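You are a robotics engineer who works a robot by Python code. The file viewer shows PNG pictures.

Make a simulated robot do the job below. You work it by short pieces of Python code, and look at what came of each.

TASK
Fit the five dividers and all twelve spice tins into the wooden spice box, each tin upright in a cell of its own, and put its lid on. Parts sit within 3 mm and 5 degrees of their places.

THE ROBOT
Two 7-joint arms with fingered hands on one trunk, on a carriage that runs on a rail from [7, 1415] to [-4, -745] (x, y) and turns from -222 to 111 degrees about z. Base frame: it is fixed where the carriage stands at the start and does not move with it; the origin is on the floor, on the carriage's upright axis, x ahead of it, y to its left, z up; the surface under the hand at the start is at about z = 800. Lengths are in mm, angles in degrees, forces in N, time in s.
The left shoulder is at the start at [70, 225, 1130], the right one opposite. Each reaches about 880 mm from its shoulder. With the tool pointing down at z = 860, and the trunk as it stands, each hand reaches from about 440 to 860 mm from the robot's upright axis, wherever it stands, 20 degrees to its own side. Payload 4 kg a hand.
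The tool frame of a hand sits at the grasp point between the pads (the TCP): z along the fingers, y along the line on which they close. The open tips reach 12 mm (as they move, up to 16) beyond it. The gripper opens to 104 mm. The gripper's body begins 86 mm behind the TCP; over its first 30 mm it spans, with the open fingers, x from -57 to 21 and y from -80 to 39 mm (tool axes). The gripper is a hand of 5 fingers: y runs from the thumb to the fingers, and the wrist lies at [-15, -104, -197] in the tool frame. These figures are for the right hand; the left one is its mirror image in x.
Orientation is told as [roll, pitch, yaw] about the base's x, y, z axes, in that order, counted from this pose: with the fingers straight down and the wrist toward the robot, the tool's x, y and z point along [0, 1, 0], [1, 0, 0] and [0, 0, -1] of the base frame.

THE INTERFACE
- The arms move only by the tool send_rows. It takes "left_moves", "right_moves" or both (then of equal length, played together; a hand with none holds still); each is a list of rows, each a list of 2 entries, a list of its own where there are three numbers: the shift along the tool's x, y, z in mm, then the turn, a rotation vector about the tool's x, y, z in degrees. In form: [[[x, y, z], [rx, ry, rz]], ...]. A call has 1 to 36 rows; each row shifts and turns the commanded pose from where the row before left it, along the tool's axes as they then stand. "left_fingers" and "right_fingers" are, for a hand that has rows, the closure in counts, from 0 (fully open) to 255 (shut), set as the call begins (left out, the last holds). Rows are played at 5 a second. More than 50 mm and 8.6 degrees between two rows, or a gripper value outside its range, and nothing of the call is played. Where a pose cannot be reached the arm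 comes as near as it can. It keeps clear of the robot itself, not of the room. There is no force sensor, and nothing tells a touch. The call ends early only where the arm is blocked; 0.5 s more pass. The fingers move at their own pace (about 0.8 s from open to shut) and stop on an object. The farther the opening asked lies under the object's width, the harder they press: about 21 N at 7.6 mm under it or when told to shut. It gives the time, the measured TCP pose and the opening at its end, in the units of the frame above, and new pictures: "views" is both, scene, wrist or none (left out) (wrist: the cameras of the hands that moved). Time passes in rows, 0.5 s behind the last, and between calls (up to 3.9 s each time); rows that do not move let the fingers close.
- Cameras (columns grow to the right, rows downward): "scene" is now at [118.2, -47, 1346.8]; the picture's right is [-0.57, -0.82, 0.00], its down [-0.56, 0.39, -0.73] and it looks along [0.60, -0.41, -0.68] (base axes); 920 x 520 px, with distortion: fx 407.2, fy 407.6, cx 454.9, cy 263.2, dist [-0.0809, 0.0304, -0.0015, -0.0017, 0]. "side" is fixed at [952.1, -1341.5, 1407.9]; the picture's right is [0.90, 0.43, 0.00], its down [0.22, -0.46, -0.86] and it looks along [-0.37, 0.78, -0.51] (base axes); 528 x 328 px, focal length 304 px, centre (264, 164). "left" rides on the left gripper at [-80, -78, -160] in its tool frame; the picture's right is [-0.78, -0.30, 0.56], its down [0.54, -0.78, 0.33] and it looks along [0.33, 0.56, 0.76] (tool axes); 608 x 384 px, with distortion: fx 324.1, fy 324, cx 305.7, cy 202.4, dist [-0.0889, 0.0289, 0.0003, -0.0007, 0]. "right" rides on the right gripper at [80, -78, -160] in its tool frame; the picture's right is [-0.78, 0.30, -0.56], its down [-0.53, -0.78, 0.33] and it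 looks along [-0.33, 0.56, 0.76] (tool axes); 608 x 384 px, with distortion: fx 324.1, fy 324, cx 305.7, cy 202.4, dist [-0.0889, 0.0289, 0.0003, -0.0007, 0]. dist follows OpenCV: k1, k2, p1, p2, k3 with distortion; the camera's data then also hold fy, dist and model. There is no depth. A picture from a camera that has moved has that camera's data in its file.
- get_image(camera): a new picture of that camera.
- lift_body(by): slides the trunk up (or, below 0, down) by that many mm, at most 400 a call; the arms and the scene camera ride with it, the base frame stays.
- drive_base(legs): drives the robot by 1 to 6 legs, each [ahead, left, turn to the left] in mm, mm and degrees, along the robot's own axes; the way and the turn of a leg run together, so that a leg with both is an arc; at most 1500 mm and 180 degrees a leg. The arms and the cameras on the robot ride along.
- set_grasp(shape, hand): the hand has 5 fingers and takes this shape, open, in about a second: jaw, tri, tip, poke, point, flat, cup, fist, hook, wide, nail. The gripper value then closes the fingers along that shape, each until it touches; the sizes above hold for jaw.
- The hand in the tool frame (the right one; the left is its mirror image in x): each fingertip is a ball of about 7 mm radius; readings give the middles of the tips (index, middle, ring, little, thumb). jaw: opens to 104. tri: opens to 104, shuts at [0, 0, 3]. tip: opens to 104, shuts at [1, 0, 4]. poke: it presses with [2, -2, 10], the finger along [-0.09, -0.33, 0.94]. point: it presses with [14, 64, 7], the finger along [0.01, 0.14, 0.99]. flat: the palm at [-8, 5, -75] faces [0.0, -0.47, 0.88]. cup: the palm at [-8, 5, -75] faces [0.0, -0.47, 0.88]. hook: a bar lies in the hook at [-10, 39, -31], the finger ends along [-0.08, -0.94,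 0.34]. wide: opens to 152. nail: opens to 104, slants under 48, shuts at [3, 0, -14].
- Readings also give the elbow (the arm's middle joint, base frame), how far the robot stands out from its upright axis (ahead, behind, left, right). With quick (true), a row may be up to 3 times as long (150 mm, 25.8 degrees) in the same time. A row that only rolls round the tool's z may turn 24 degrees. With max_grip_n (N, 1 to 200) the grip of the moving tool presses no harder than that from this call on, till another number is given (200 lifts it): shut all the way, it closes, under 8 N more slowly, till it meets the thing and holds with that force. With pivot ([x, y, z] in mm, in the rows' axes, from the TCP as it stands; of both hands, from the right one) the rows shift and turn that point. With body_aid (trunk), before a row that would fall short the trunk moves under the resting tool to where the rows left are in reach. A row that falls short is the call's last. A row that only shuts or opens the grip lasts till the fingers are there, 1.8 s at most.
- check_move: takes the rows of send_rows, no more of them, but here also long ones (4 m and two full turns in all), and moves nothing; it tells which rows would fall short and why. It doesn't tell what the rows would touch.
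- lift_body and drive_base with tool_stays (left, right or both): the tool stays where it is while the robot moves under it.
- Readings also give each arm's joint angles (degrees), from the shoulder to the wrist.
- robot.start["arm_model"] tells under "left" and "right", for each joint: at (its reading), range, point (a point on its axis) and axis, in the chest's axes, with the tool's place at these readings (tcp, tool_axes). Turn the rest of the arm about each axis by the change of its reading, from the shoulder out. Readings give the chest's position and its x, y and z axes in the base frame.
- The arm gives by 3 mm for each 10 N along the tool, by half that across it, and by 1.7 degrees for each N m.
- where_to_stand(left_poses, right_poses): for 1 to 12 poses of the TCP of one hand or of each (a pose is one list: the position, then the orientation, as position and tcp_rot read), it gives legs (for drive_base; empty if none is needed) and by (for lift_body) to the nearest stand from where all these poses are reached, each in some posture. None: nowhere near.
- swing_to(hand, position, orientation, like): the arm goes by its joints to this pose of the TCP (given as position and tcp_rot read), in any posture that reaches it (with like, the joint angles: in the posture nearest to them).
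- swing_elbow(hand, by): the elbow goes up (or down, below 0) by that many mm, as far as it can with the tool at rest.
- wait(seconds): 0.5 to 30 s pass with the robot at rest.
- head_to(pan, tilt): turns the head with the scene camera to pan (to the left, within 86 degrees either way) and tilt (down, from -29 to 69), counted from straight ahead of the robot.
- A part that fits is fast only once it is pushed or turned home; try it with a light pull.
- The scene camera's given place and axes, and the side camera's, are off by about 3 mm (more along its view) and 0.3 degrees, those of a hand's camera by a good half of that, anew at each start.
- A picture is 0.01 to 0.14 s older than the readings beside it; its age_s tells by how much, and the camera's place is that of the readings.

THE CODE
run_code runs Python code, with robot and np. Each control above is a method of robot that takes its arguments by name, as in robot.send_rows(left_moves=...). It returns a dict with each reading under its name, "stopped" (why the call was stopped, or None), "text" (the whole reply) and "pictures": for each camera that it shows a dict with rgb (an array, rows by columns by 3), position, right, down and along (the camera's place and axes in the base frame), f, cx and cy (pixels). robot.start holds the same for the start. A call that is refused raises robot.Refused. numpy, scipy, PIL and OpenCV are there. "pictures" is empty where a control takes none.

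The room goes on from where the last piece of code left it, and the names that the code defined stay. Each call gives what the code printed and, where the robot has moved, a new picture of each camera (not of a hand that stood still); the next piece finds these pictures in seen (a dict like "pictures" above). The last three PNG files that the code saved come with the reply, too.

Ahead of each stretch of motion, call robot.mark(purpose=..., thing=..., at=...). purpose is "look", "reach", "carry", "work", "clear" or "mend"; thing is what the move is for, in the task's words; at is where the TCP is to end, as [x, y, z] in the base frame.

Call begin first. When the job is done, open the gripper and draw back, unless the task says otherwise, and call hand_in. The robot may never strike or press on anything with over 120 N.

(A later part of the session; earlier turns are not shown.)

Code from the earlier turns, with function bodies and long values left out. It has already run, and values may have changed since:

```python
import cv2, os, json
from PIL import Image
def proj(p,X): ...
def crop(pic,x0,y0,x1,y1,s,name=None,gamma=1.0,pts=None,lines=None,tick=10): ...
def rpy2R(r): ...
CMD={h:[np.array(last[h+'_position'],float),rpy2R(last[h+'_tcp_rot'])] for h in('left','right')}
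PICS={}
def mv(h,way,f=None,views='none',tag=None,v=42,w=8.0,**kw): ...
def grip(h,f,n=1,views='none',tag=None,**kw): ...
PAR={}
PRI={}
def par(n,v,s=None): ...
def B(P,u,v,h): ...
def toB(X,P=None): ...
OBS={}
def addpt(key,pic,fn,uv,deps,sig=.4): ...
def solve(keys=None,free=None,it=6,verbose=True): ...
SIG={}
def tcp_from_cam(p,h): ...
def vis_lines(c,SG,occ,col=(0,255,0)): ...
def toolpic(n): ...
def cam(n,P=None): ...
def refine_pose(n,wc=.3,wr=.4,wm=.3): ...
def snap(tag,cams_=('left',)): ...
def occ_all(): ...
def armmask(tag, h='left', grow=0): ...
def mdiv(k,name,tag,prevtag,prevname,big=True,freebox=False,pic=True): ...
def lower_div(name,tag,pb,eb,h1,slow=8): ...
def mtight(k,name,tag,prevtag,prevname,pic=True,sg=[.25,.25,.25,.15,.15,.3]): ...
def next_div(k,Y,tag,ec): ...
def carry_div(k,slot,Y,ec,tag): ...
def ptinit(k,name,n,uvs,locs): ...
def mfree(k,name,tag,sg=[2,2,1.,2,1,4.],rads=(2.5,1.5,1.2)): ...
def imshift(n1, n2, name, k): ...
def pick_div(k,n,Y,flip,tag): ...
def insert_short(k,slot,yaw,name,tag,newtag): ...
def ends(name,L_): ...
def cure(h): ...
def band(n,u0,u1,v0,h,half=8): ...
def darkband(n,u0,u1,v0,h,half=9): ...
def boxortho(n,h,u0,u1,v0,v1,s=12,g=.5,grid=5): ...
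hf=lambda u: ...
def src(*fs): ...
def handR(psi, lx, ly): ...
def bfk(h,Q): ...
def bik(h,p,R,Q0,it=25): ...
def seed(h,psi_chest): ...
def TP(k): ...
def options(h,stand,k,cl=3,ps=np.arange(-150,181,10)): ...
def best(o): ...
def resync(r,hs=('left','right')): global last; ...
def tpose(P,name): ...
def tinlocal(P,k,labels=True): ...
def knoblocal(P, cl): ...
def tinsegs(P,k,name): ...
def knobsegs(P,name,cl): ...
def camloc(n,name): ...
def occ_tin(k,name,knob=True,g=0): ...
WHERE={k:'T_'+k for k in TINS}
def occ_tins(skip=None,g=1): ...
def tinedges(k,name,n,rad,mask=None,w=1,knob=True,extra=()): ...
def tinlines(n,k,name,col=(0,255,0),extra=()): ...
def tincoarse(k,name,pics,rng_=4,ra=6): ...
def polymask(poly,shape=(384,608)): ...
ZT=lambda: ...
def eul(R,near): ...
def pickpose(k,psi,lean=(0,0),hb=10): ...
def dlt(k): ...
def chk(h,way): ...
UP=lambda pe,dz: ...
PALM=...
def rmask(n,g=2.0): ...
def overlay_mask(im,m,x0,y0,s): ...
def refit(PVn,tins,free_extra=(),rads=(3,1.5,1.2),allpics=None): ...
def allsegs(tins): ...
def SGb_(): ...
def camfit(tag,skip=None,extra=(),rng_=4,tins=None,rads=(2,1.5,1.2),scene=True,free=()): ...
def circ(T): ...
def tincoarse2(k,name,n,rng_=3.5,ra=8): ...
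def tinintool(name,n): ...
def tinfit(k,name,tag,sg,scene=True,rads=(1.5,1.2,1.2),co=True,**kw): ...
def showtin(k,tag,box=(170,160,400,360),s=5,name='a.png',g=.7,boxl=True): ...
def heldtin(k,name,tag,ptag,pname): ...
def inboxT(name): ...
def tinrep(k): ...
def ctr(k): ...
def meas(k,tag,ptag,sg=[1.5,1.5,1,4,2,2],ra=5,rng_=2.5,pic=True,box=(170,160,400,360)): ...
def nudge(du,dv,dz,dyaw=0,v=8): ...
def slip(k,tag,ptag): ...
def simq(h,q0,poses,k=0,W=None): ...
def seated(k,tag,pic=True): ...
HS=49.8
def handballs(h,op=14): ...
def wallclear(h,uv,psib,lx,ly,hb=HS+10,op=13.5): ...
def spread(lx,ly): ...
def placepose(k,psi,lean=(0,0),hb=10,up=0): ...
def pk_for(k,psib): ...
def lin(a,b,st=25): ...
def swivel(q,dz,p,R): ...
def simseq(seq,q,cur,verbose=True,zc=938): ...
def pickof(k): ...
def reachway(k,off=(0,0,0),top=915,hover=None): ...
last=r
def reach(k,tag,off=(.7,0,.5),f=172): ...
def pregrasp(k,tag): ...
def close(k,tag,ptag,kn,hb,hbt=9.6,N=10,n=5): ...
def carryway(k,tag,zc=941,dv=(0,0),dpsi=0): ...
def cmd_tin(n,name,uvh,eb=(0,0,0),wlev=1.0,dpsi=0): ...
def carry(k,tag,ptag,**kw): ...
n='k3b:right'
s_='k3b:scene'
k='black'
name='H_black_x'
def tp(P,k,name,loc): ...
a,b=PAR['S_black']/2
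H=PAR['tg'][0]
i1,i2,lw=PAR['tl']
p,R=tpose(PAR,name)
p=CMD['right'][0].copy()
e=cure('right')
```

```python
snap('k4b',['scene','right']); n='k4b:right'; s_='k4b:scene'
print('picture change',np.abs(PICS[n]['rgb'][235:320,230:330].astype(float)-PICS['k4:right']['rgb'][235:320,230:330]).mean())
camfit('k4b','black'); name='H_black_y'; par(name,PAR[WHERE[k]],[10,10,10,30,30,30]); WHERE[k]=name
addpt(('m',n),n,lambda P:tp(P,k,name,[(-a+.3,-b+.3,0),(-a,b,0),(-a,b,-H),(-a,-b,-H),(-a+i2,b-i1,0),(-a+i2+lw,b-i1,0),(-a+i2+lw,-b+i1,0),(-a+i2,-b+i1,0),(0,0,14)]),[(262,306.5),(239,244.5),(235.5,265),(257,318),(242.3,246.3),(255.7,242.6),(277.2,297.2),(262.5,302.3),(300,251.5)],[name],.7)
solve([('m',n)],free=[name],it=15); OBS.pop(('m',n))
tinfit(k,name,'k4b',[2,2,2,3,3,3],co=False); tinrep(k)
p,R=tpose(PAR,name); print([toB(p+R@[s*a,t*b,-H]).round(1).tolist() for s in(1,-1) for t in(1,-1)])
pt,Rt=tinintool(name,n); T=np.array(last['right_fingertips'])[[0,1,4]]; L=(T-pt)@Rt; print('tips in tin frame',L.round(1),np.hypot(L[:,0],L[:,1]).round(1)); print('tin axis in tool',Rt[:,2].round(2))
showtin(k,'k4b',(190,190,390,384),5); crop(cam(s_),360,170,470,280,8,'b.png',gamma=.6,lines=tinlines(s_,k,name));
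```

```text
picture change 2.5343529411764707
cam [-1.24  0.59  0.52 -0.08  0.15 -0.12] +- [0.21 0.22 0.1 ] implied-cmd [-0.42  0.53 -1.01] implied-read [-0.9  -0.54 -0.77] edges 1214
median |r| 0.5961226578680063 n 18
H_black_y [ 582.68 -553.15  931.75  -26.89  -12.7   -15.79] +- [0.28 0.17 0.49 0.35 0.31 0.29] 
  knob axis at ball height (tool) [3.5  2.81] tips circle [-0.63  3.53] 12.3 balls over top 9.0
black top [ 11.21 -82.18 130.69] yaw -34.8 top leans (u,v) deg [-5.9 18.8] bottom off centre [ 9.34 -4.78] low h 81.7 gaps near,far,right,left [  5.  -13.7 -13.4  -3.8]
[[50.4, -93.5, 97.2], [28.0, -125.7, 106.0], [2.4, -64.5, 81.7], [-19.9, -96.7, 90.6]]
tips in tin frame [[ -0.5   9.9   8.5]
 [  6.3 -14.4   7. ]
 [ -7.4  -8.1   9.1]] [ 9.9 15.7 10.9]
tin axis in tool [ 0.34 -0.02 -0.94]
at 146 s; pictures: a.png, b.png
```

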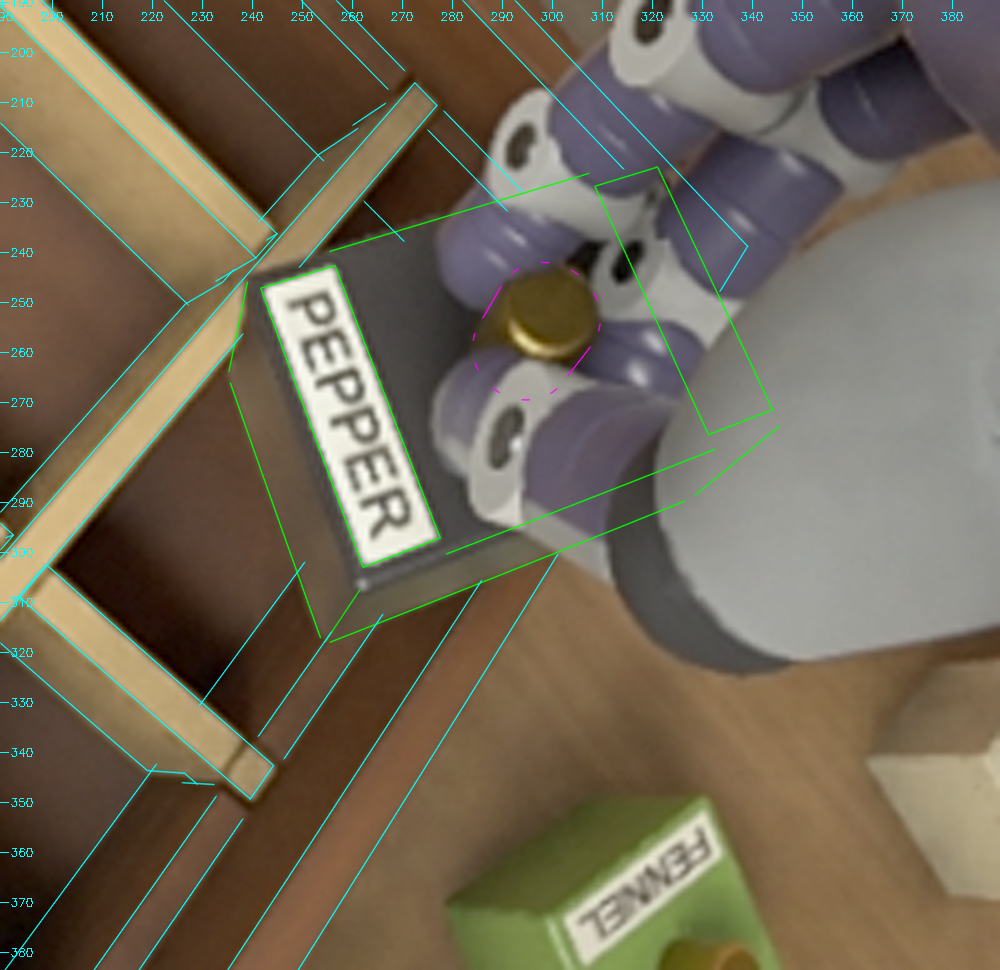

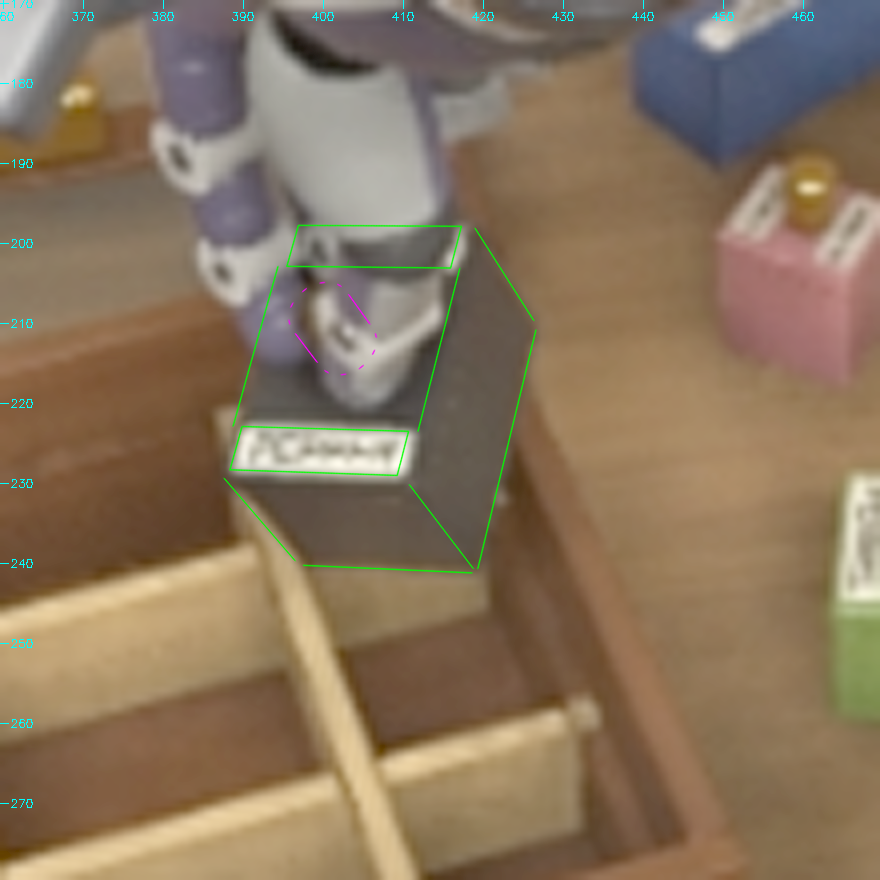

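```python
def clear_at(pT,RT,op=13.5,detail=False):
    Bl=handballs('right',op); X=toB(Bl[:,:3]@RT.T+pT)
    du=86.9-np.abs(X[:,0]); dv=118-np.abs(X[:,1]); d=np.minimum(du,dv); dz=np.maximum(0,X[:,2]-73.5)
    do=np.maximum(0,-d-8.7)
    c=np.where(d>0,np.hypot(d,dz),np.where(dz>0,np.hypot(dz,do),d))-Bl[:,3]; i=c.argmin()
    return (round(c[i],1),Bl[i,:3].round(0).tolist()) if detail else c[i]
for up in(0,5,10,15,20):
    p1,e1=cmd_tin('k4b:right',WHERE['black'],(*ctr('black'),HS+up),wlev=1); print(up,p1.round(1),e1.round(1),clear_at(p1,rpy2R(e1),10,True),clear_at(p1,rpy2R(e1),13.5,True))
o=simq('right',last['right_joint angles'],lin((CMD['right'][0],cure('right')),(p1+[0,0,50],e1))+lin((p1+[0,0,50],e1),(p1-[0,0,20],e1))); print(o[-1][0].round(0),min(x[2] for x in o))
```

```text
0 [ 580.7 -567.   861.7] [20.1  1.  55.6] (np.float64(-5.2), [-6.0, -26.0, -14.0]) (np.float64(-7.8), [-6.0, -30.0, -14.0])
5 [ 580.7 -567.   866.7] [20.1  1.  55.6] (np.float64(-3.8), [-6.0, -25.0, -10.0]) (np.float64(-6.4), [-6.0, -29.0, -10.0])
10 [ 580.7 -567.   871.7] [20.1  1.  55.6] (np.float64(1.4), [-6.0, -23.0, -8.0]) (np.float64(-0.2), [0.0, -20.0, -8.0])
15 [ 580.7 -567.   876.7] [20.1  1.  55.6] (np.float64(4.9), [0.0, -15.0, -5.0]) (np.float64(2.9), [0.0, -18.0, -5.0])
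20 [ 580.7 -567.   881.7] [20.1  1.  55.6] (np.float64(8.0), [0.0, -13.0, -2.0]) (np.float64(6.0), [0.0, -15.0, 0.0])
[ 68.  70. -88. 100. 105. -38.  -7.] 22.005255675267307
at 146 s; pictures: none, as the robot has not moved
```

```python
p1,e1=cmd_tin('k4b:right',WHERE['black'],(*ctr('black'),119),wlev=1); print(p1,e1)
robot.mark(purpose='mend',thing='black spice tin',at=p1.round(1).tolist())
p=CMD['right'][0].copy(); e=cure('right')
r=mv('right',[((p+p1)/2+[0,0,3],(e+e1)/2),(p1,e1)],w=7); snap('k5',['scene','right'])
print(slip('black','k5','k4b'))
meas('black','k5','k4b',sg=[2,2,2,5,5,5],ra=8,box=(190,190,390,384))
c=proj(cam('k5:scene'),PAR[WHERE['black']][:3])[0].astype(int); crop(cam('k5:scene'),c[0]-50,c[1]-45,c[0]+50,c[1]+45,7,'b.png',gamma=.7,lines=tinlines('k5:scene','black',WHERE['black']));
```

```text
[ 580.69 -567.02  930.91] [20.14  0.96 55.62]
right pos [ 578.8 -566.7  931.1] rot [20.2, 0.6, 55.4] err [-1.89  0.32  0.19] [ 0.33 -0.15 -0.22] open 0.0 
   q [72.7, 72.9, -81.6, 103.9, 104.3, -47.0, -1.5] tips [[10.4, 9.3, 5.2], [-9.9, -5.0, -0.9], [3.1, -8.7, 3.4]]
t 147.9 chest [-2.4, -538.7, 1186.3] stopped None
('slip px,px,deg', array([0.55, 0.65, 0.07]), 0.346)
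cam [-0.18 -0.69  0.55 -0.05  0.    0.02] +- [0.26 0.27 0.12] implied-cmd [-1.15  1.51  0.42] implied-read [0.74 1.19 0.24] edges 952
rigid [  5.35 -89.15 120.47  -0.24  -0.15  -0.45]
coarse [ 4.71  1.   -1.5  -4.  ]
H_black_k5 [ 579.09 -561.16  919.96    3.97    0.19   -3.77] +- [0.15 0.19 0.47 0.34 0.3  0.28] 
  knob axis at ball height (tool) [2.6  2.91] tips circle [-0.53  3.25] 12.5 balls over top 9.9
black top [  6.55 -89.62 118.9 ] yaw -3.9 top leans (u,v) deg [-3.8  0.1] bottom off centre [3.23 0.64] low h 77.8 gaps near,far,right,left [ 3.7 -2.7  0.6 -0.6]
at 148 s; pictures: scene, right, side, a.png, b.png
```

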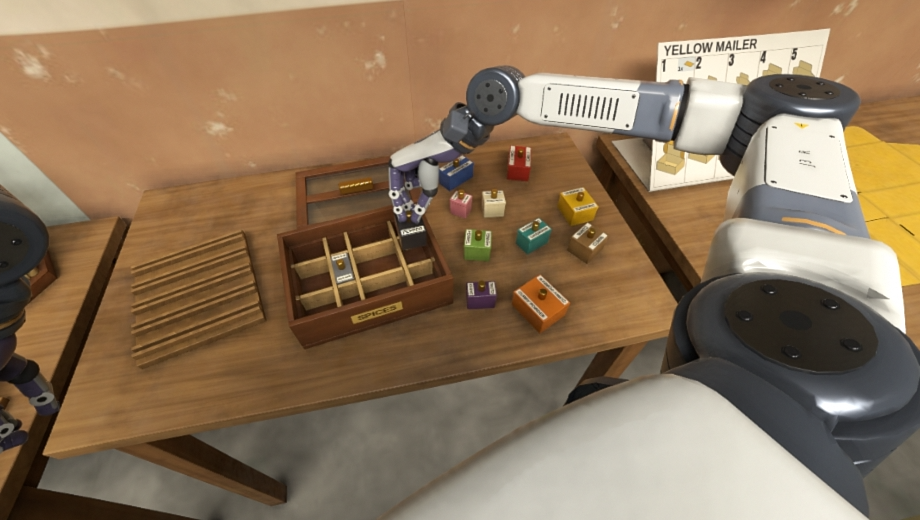

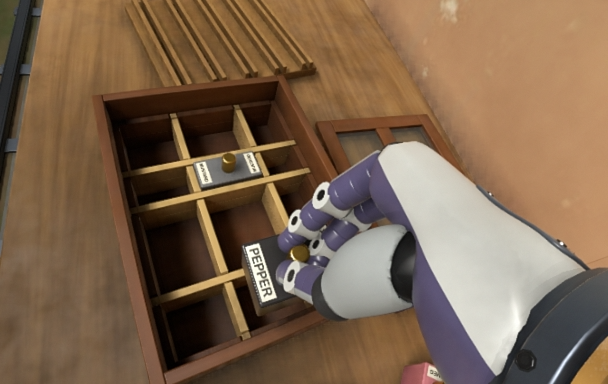

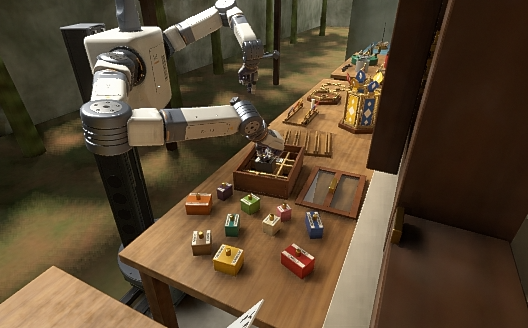

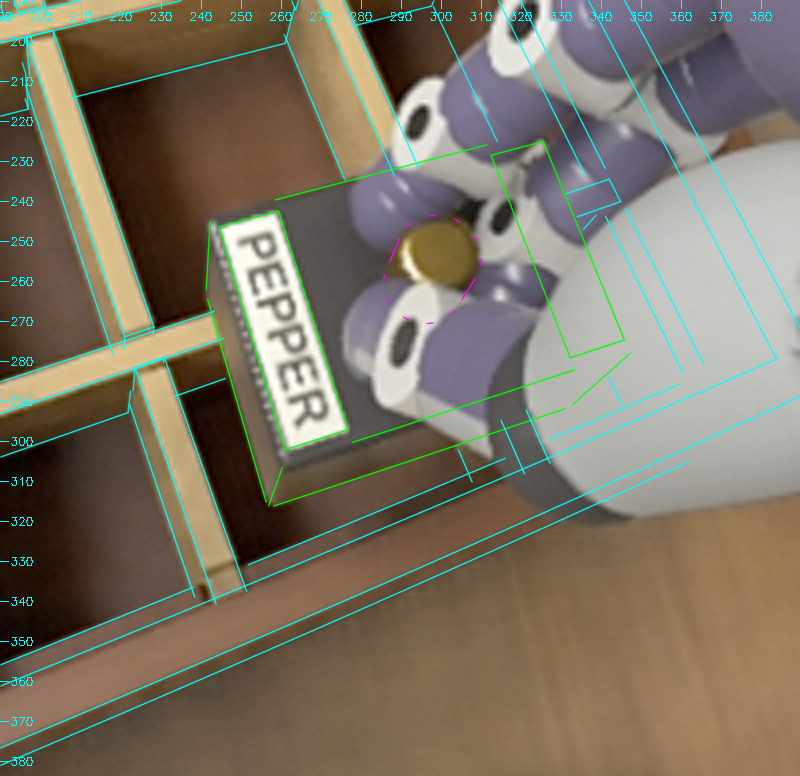

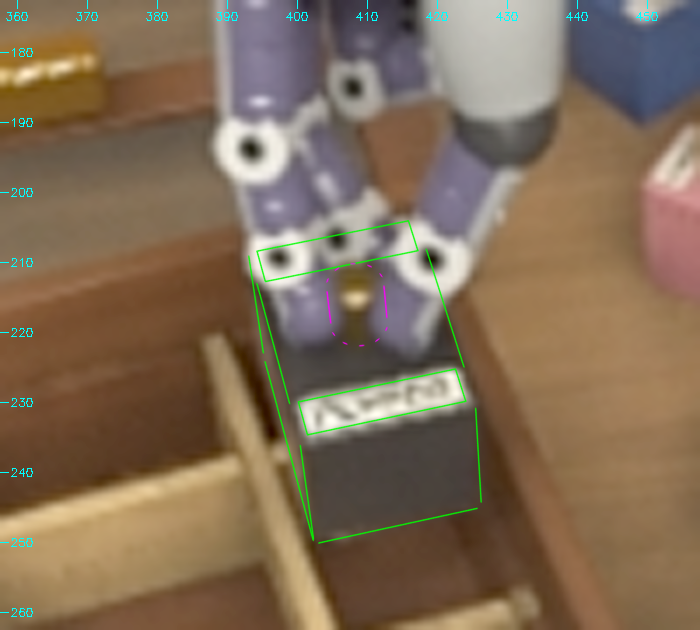

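```python
p1,e1=cmd_tin('k5:right',WHERE['black'],(*ctr('black'),45.6+4.5+39.2),eb=(1,0,.5),wlev=1); print(p1,e1,clear_at(p1,rpy2R(e1),10))
p=CMD['right'][0].copy()
r=mv('right',[(np.r_[p1[:2],p[2]-4],e1,10),(p1,e1,16)]); snap('k6',['scene','right'])
meas('black','k6','k5',sg=[1.5,1.5,1.5,4,4,4],ra=6,box=(190,190,390,384))
def showscene(k,tag,name='b.png'):
    s_=tag+':scene'; c=proj(cam(s_),PAR[WHERE[k]][:3])[0].astype(int); crop(cam(s_),c[0]-50,c[1]-45,c[0]+50,c[1]+45,7,name,gamma=.7,lines=tinlines(s_,k,WHERE[k]))
showscene('black','k6')
```

```text
[ 581.34 -567.56  901.29] [23.37  3.76 60.66] 21.308794803627958
right pos [ 582.1 -567.3  902.4] rot [23.3, 4.0, 60.9] err [0.76 0.26 1.11] [-0.25  0.06  0.24] open 0.0 
   q [72.6, 68.6, -84.8, 96.0, 112.5, -50.7, -12.3] tips [[10.4, 9.3, 5.2], [-9.9, -5.0, -0.9], [3.1, -8.7, 3.4]]
t 149.0 chest [-3.7, -538.9, 1185.4] stopped None
cam [ 0.21 -0.26  1.   -0.07 -0.01  0.04] +- [0.25 0.25 0.13] implied-cmd [0.75 0.99 0.21] implied-read [-0.    0.73 -0.9 ] edges 983
rigid [  7.64 -91.17  89.05   1.4    0.77   0.47]
coarse [5.97 0.   0.   2.  ]
H_black_k6 [ 580.39 -562.44  890.29   11.47   -1.      1.44] +- [0.11 0.17 0.42 0.34 0.3  0.27] 
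  knob axis at ball height (tool) [2.62 3.16] tips circle [-0.53  3.25] 12.5 balls over top 9.7
black top [  7.67 -91.07  89.23] yaw 3.6 top leans (u,v) deg [1.4 1.1] bottom off centre [ 0.83 -1.52] low h 48.9 gaps near,far,right,left [ 1.4 -0.3 -1.4  1.7]
at 149 s; pictures: scene, right, side, a.png, b.png
```

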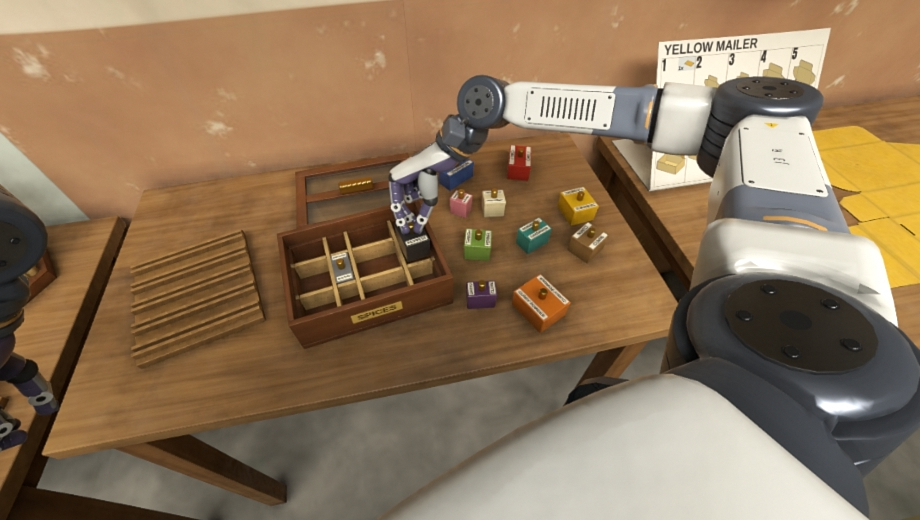

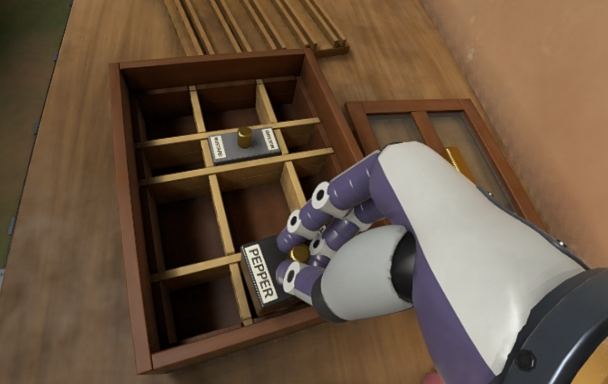

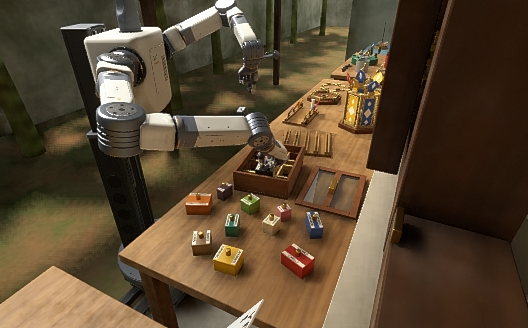

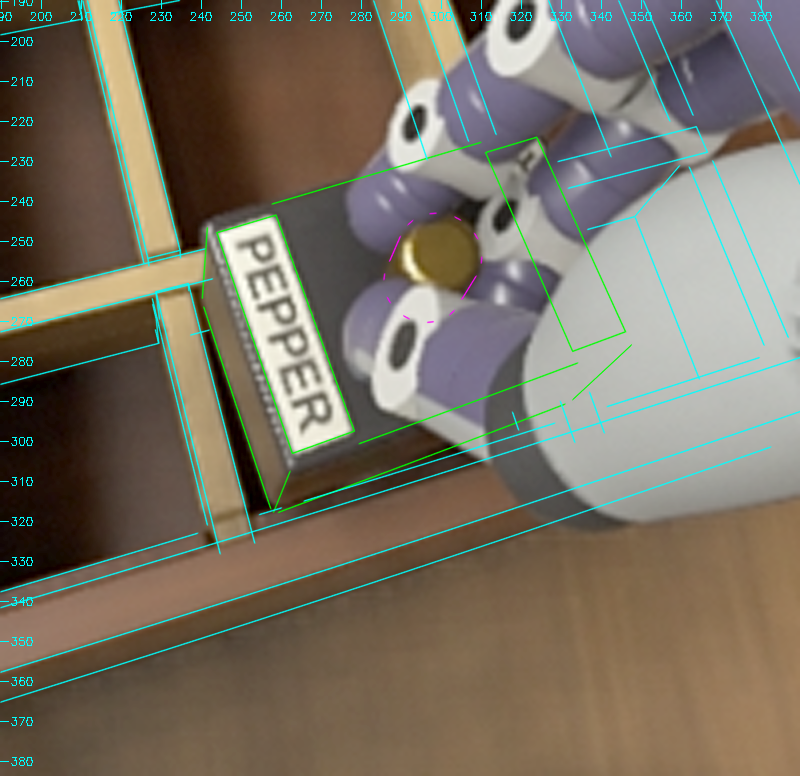

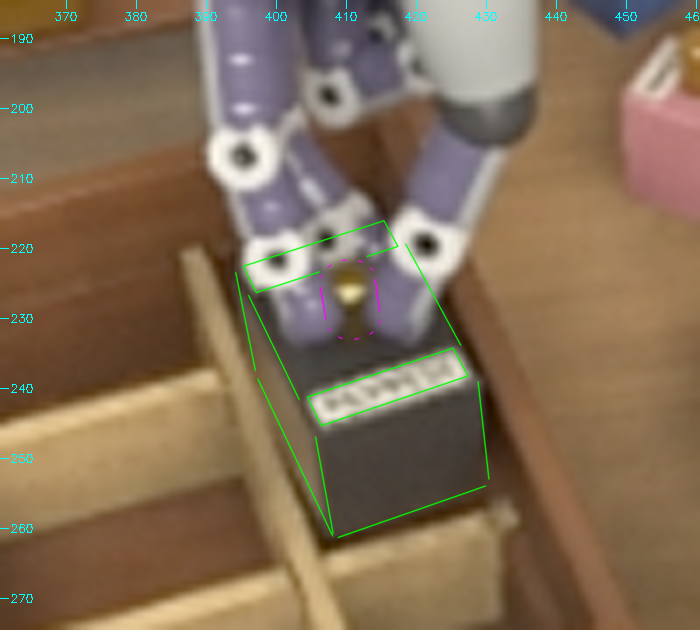

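```python
def enter(k,tag,ptag,depth=4,wlev=.6,eb=(0,0,0),dv=(0,0),box=(170,160,400,360)):
    d=PAR[WHERE[k]]; top,yaw,lean,bot=inboxT(WHERE[k]); c=ctr(k)+dv+np.radians(lean)*(1-wlev)*39.2
    p1,e1=cmd_tin(ptag+':right',WHERE[k],(*c,45.6-depth+39.2),eb=eb,wlev=wlev); p=CMD['right'][0].copy(); print('step',(p1-p).round(1),(e1-cure('right')).round(1))
    lo=bot[2]-45.6; z1=p[2]-max(0,lo-5)
    mv('right',[(np.r_[p1[:2],z1],e1,8 if lo<12 else 14),(np.r_[p1[:2],z1-1],e1,2),(p1,e1,7)],w=6); snap(tag,['scene','right'])
    meas(k,tag,ptag,sg=[1,1,1,3,2,2],ra=4,box=box); showscene(k,tag); print(slip(k,tag,ptag))
enter('black','k7','k6',box=(190,190,390,384))
```

```text
step [-1.9  0.6 -8.5] [-0.3 -1.  -3.6]
right pos [ 580.1 -568.3  892.2] rot [23.2, 2.9, 57.1] err [ 0.7  -1.37 -0.62] [-0.09  0.16  0.03] open 0.0 
   q [71.3, 70.1, -85.5, 98.5, 109.8, -46.0, -8.3] tips [[10.4, 9.3, 5.2], [-9.9, -5.0, -0.9], [3.1, -8.7, 3.4]]
t 150.2 chest [-3.8, -538.9, 1185.4] stopped None
cam [ 0.2  -0.69  1.   -0.11  0.01 -0.01] +- [0.23 0.24 0.13] implied-cmd [ 0.43  0.   -0.82] implied-read [-0.26  1.38 -0.2 ] edges 1019
rigid [  5.83 -90.93  79.77  -0.1    0.58   0.38]
coarse [ 5.49 -0.5  -1.   -1.  ]
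H_black_k7 [ 578.12 -563.04  881.13    7.38   -0.97    1.18] +- [0.11 0.17 0.45 0.32 0.28 0.27] 
  knob axis at ball height (tool) [2.72 2.64] tips circle [-0.53  3.25] 12.5 balls over top 9.4
black top [  5.33 -91.35  80.07] yaw -0.5 top leans (u,v) deg [1.2 1. ] bottom off centre [-1.38 -1.7 ] low h 39.9 gaps near,far,right,left [ 0.2  3.  -0.   3.4]
('slip px,px,deg', array([ 0.01, -0.  ,  0.04]), 0.016)
at 150 s; pictures: scene, right, side, a.png, b.png
```

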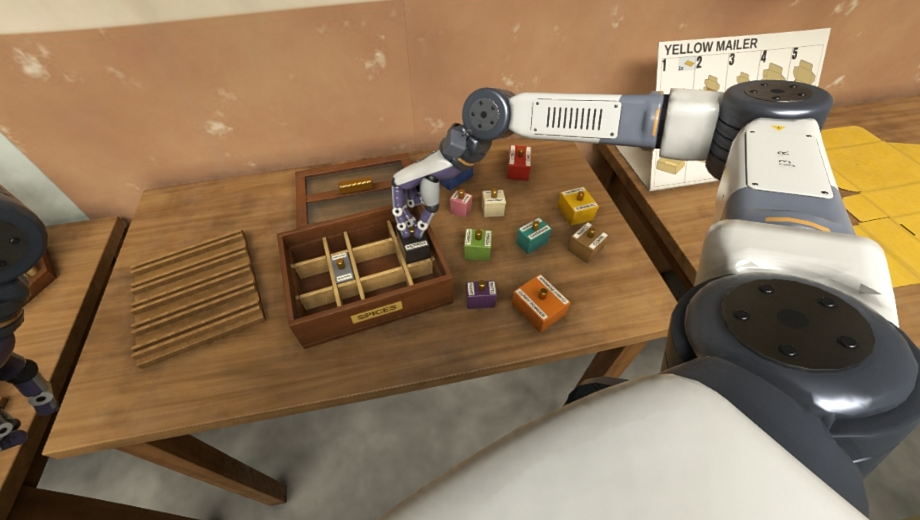

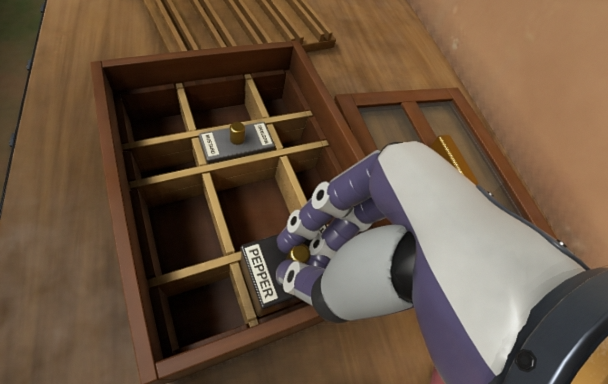

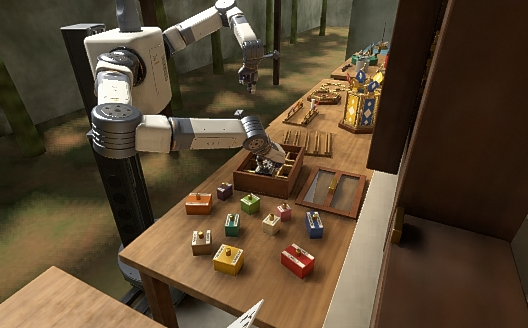

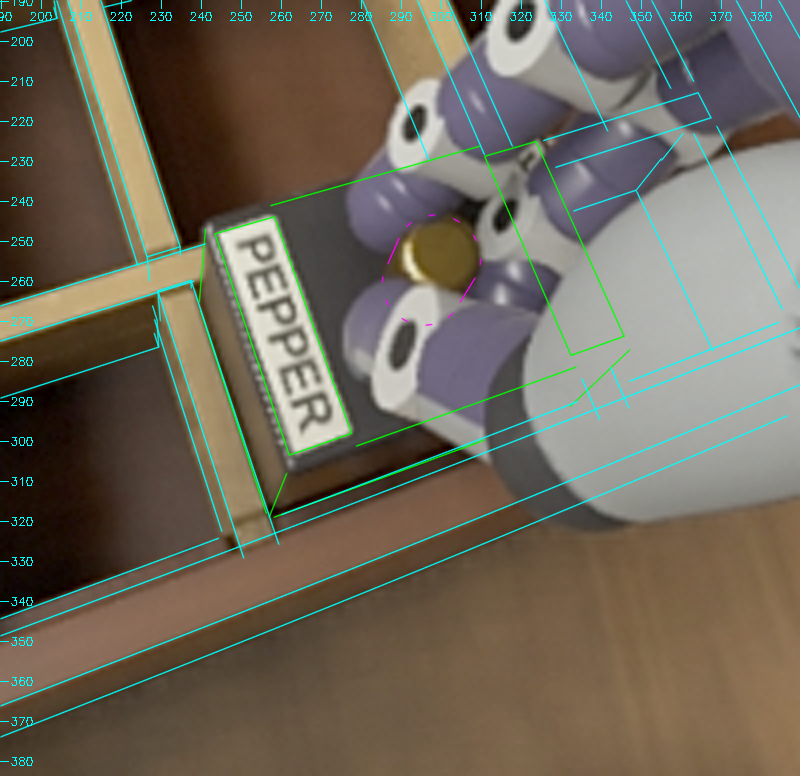

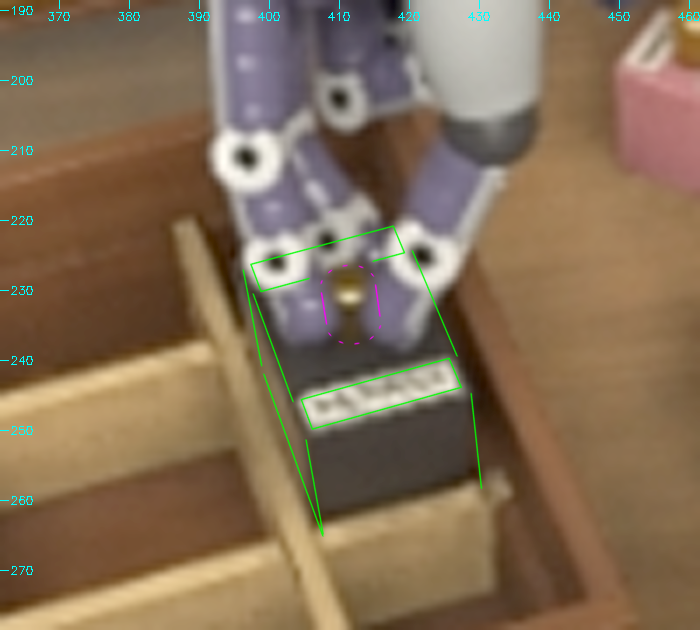

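```python
for up,lv in[(12,0),(10,4),(8,4),(8,6),(6,6),(4,6)]:
    p1,e1=cmd_tin('k7:right',WHERE['black'],(*(ctr('black')+[0,1.2]),HS+up),eb=(0,-lv,0),wlev=1); print(up,lv,p1.round(1),e1.round(1),clear_at(p1,rpy2R(e1),9,True),clear_at(p1,rpy2R(e1),13,True))
```

```text
12 0 [ 579.5 -564.8  874.5] [22.8  1.2 57.6] (np.float64(4.4), [-6.0, -22.0, -8.0]) (np.float64(3.2), [0.0, -19.0, -8.0])
10 4 [ 579.4 -564.1  872.8] [20.2  4.3 57.4] (np.float64(4.9), [-6.0, -22.0, -8.0]) (np.float64(3.9), [0.0, -19.0, -8.0])
8 4 [ 579.4 -564.1  870.8] [20.2  4.3 57.4] (np.float64(3.4), [-6.0, -22.0, -8.0]) (np.float64(2.0), [-6.0, -26.0, -8.0])
8 6 [ 579.3 -563.7  870.9] [18.9  5.8 57.3] (np.float64(4.5), [-6.0, -22.0, -8.0]) (np.float64(3.1), [-6.0, -26.0, -8.0])
6 6 [ 579.3 -563.7  868.9] [18.9  5.8 57.3] (np.float64(3.4), [-6.0, -22.0, -8.0]) (np.float64(1.3), [-6.0, -26.0, -8.0])
4 6 [ 579.3 -563.7  866.9] [18.9  5.8 57.3] (np.float64(1.9), [-6.0, -24.0, -10.0]) (np.float64(0.2), [-6.0, -26.0, -8.0])
at 150 s; pictures: none, as the robot has not moved
```

```python
p1,e1=cmd_tin('k7:right',WHERE['black'],(*(ctr('black')+[0,1.0]),HS+8),eb=(0,-4,0),wlev=1)
robot.mark(purpose='carry',thing='black spice tin',at=p1.round(1).tolist())
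r=mv('right',[(p1,e1,9)])
robot.mark(purpose='clear',thing='black spice tin',at=(p1+[0,0,50]).round(1).tolist())
r=grip('right',222); snap('k8',['scene','right'])
crop(PICS['k8:right'],190,190,390,384,4,'a.png',gamma=.6); crop(PICS['k8:scene'],365,195,465,285,7,'b.png',gamma=.6);
```

```text
right pos [ 579.8 -565.4  871.8] rot [20.2, 4.2, 57.5] err [ 0.38 -1.14  1.02] [ 0.05 -0.08  0.07] open 0.0 
   q [70.5, 68.6, -86.9, 98.6, 104.7, -44.5, -6.2] tips [[10.4, 9.3, 5.2], [-9.9, -5.0, -0.9], [3.1, -8.7, 3.4]]
t 151.3 chest [-3.8, -539.0, 1185.4] stopped None
right pos [ 579.6 -565.2  871.7] rot [20.3, 4.2, 57.4] err [ 0.18 -0.94  0.92] [ 0.1   0.01 -0.04] open 14.6 
   q [70.5, 68.6, -86.9, 98.6, 104.8, -44.5, -6.3] tips [[8.8, 13.9, 3.8], [-8.5, 15.9, 3.6], [0.0, -13.5, 3.1]]
t 152.6 chest [-3.9, -538.9, 1185.4] stopped None
at 153 s; pictures: scene, right, side, a.png, b.png
```

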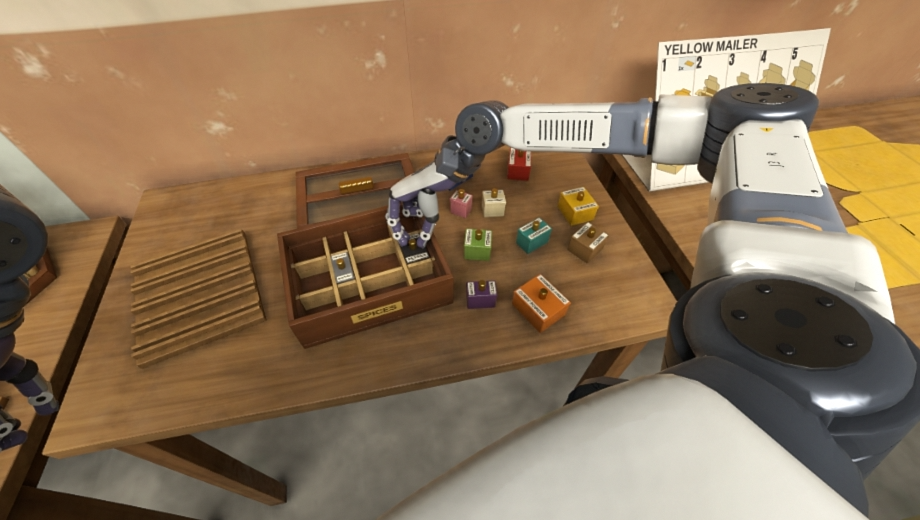

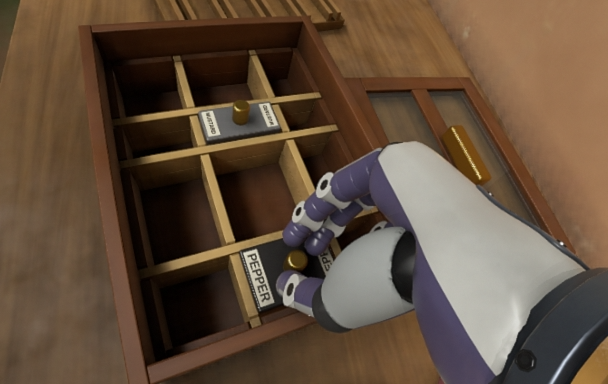

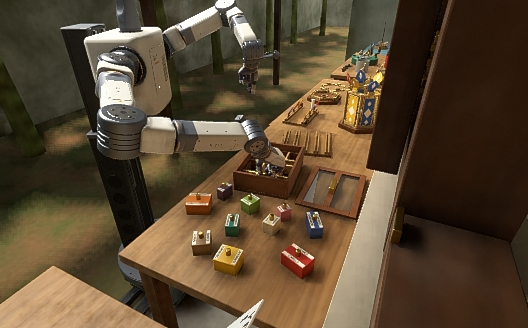

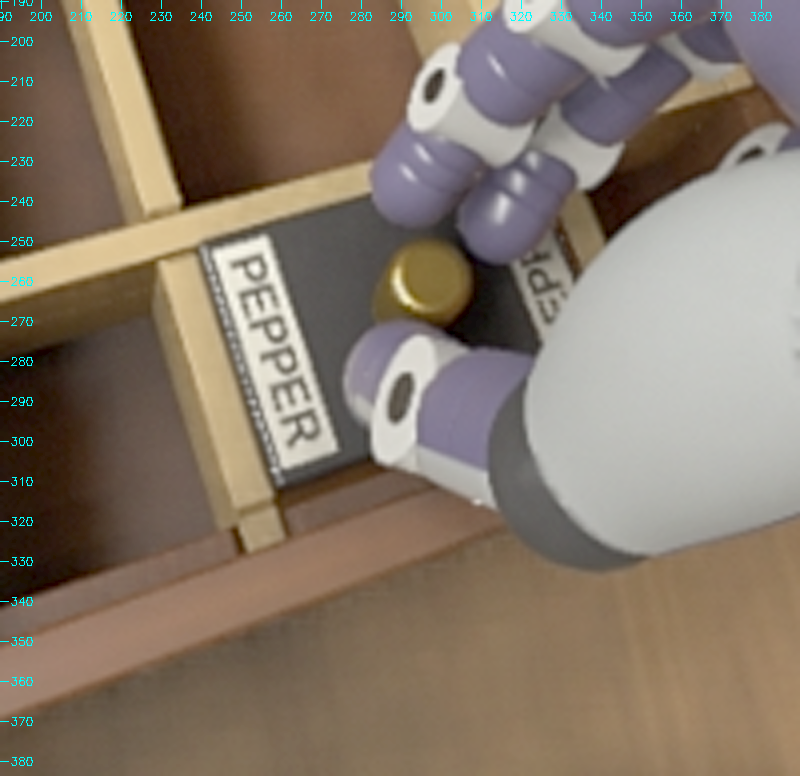

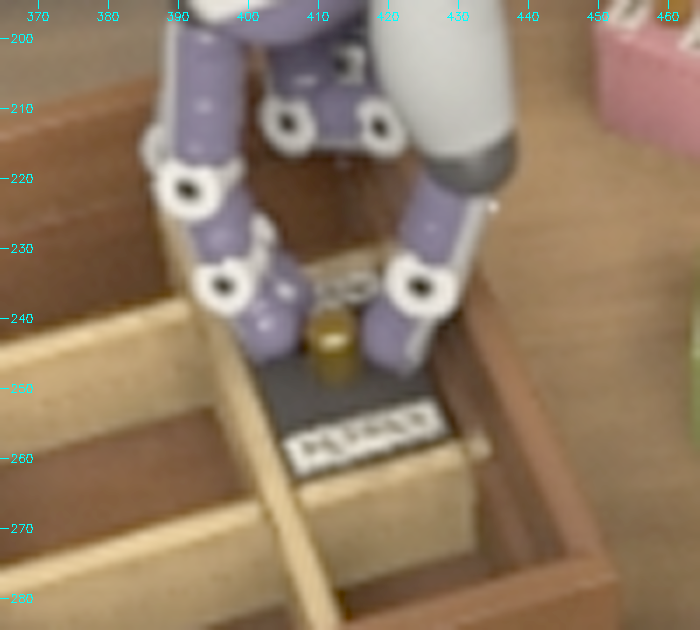

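```python
p=CMD['right'][0].copy(); e=cure('right')
r=mv('right',[(p+[0,2,22],e,18),(np.array([560,-580,930]),[4,0,66],30)])
r=robot.set_grasp(shape='tip',hand='right'); last=r; print(r['right_fingertips'],r['right_opening'],r['right_position'])
snap('k9',['scene','right'])
```

```text
right pos [ 560.4 -579.7  929.2] rot [3.9, 0.0, 66.0] err [ 0.4  0.3 -0.8] [-0.04 -0.09  0.  ] open 14.1 
   q [76.0, 76.1, -84.7, 114.4, 89.4, -47.1, -3.3] tips [[8.8, 13.9, 3.8], [-8.2, 13.9, 3.9], [0.0, -13.5, 3.1]]
t 154.1 chest [-3.8, -538.9, 1185.4] stopped None
[[1.2, 58.8, 1.6], [-9.1, -4.7, -43.3], [-25.4, -6.8, -55.5], [-36.5, -8.7, -61.9], [0.0, -58.1, 2.2]] 97.3 [560.5, -579.8, 929.1]
at 155 s; pictures: scene, right, side
```

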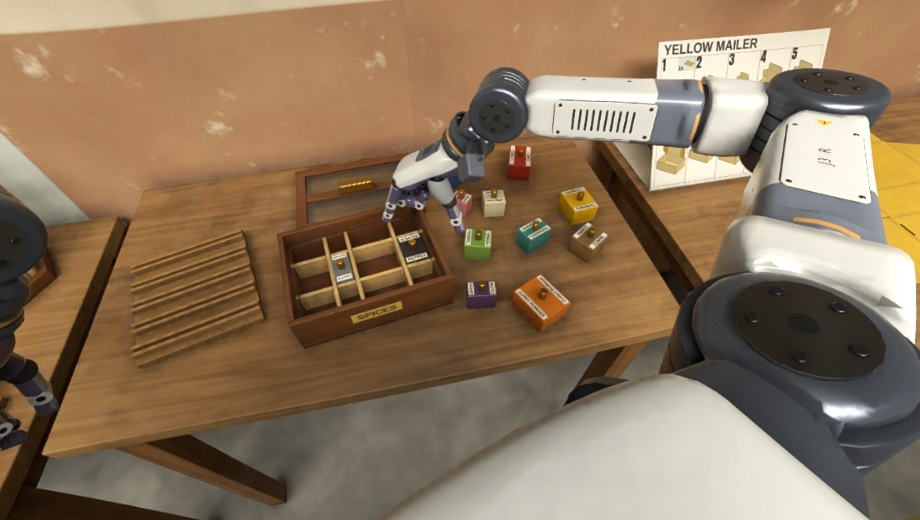

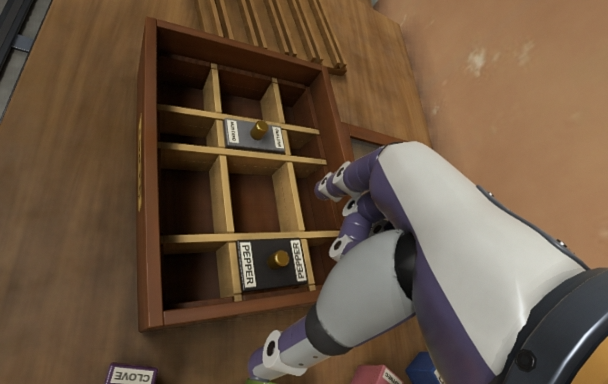

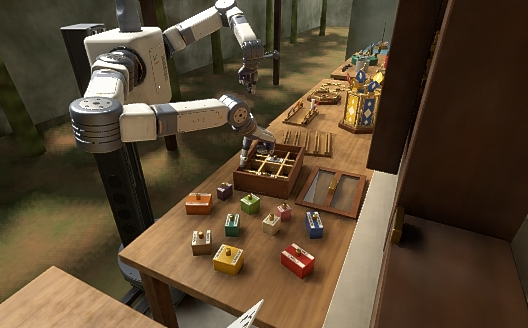

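```python
def rmask(n,g=2.0):
    m=polymask(PALM); c=cam(toolpic(n)); rd=PICS[n]['read']; T=np.array(rd['right_fingertips'])
    ch=[[np.r_[T[0],7],np.r_[T[0]+[.5,7,-12.5],8.6],np.r_[T[0]+[2.5,min(16,42-T[0,1]*.6),-34],9.5],[12,24,-60,10]],[np.r_[T[4],7.3],np.r_[T[4]+[0,-9 if T[4,1]>-35 else 0,-18],9.5],[4,-42,-45,13]]]
    if T[1,2]>-20: ch.append([np.r_[T[1],7],np.r_[T[1]+[0,9,-13],8.3],np.r_[T[1]+[0,22,-36],9.3],[-10,24,-70,10]])
    else: ch.append([np.r_[T[1],7.5],[-9,6,-31,9],[-10,29,-40,10],[-10,24,-70,10]])
    for q in ch:
        q=np.array(q,float)
        for i in range(len(q)-1):
            for t in np.linspace(0,1,9):
                X=q[i]*(1-t)+q[i+1]*t; uv=proj(c,X[:3])[0]; cv2.circle(m,(int(round(uv[0])),int(round(uv[1]))),int(round(X[3]*324/((X[:3]-c['position'])@c['along'])+g)),1,-1)
    return m
def tinfit(k,name,tag,sg,scene=True,rads=(1.5,1.2,1.2),co=True,**kw):
    n=tag+':right'; s_=tag+':scene'; WHERE[k]=name; d0=PAR[name].copy()
    if co: print('coarse',tincoarse2(k,name,n,**kw))
    PRI[name]=(d0,np.array(sg,float)); m=rmask(n); sm=armmask(tag,'right',0)
    for rad in rads:
        tinedges(k,name,n,rad,m,1,knob=True)
        if scene: tinedges(k,name,s_,rad,sm,.6,knob=False)
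        solve([x for x in OBS if name in OBS[x]['deps']],free=[name],it=3,verbose=False)
    pt,Rt=tinintool(name,n); T=np.array(PICS[n]['read']['right_fingertips'])[[0,4]]; zb=T[:,2].mean(); ax=Rt[:,2]; hb=(zb-pt[2])/ax[2]
    print(name,PAR[name].round(2),'+-',SIG[name].round(2),'\n  knob axis at ball height (tool)',(pt+ax*hb)[:2].round(2),'tips mid',T.mean(0)[:2].round(2),'balls over top',((T-pt)@ax).round(1))
c=B(PAR,*ctr('black'),HS); par('P_black',[c[0],c[1],c[2],7.9,0,0]); WHERE['black']='P_black'
b0=PAR['box'].copy(); camfit('k9','black',free=[]); n='k9:right'
# is the box where it was, against the tins still on the table?
PRI['box']=(b0.copy(),np.array([2,2,1.]))
solve([x for x in OBS if OBS[x]['pic'] in(n,'k9:scene') and 'P_grey' not in OBS[x]['deps']],free=['box','n_'+n,'n_k9:scene'],it=3); print(PAR['box']-b0,SIG['box']); PAR['box']=b0.copy()
seated('black','k9',pic=False)
im=crop(cam(n),120,100,420,384,4,None,gamma=.7,lines=tinlines(n,'black','P_black')+tinlines(n,'grey','P_grey')+vis_lines(cam(n),SGb_(),occ_all()+occ_tins(g=0),(0,255,255)))
Image.fromarray(overlay_mask(im,rmask(n),120,100,4)).save('a.png'); crop(cam('k9:scene'),370,135,480,245,8,'b.png',gamma=.7);
```

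```text
cam [-0.09 -0.32  0.82 -0.09 -0.06  0.09] +- [0.24 0.22 0.11] implied-cmd [ 0.    0.97 -1.63] implied-read [-0.5   0.77 -0.73] edges 976
median |r| 0.5116086416605607 n 1723
[-0.43 -0.29  0.08] [0.16 0.11 0.05]
cam [-0.08 -0.39  0.76 -0.1  -0.06  0.1 ] +- [0.24 0.22 0.11] implied-cmd [-0.04  0.96 -1.57] implied-read [-0.54  0.76 -0.67] edges 980
coarse [ 6.76 -1.    1.    0.  ]
P_black [ 577.08 -561.21  851.95    7.73    0.05    0.2 ] +- [0.3  0.16 0.59 0.26 0.31 0.48] 
  knob axis at ball height (tool) [-8.73 23.37] tips mid [0.6  0.35] balls over top [74.8 74.3]
black top [  4.56 -89.39  50.89] yaw -0.1 top leans (u,v) deg [ 0.2 -0. ] bottom off centre [-1.48  0.94] low h 11.5 gaps near,far,right,left [0.2 3.2 2.8 0.9]
at 155 s; pictures: a.png, b.png
```

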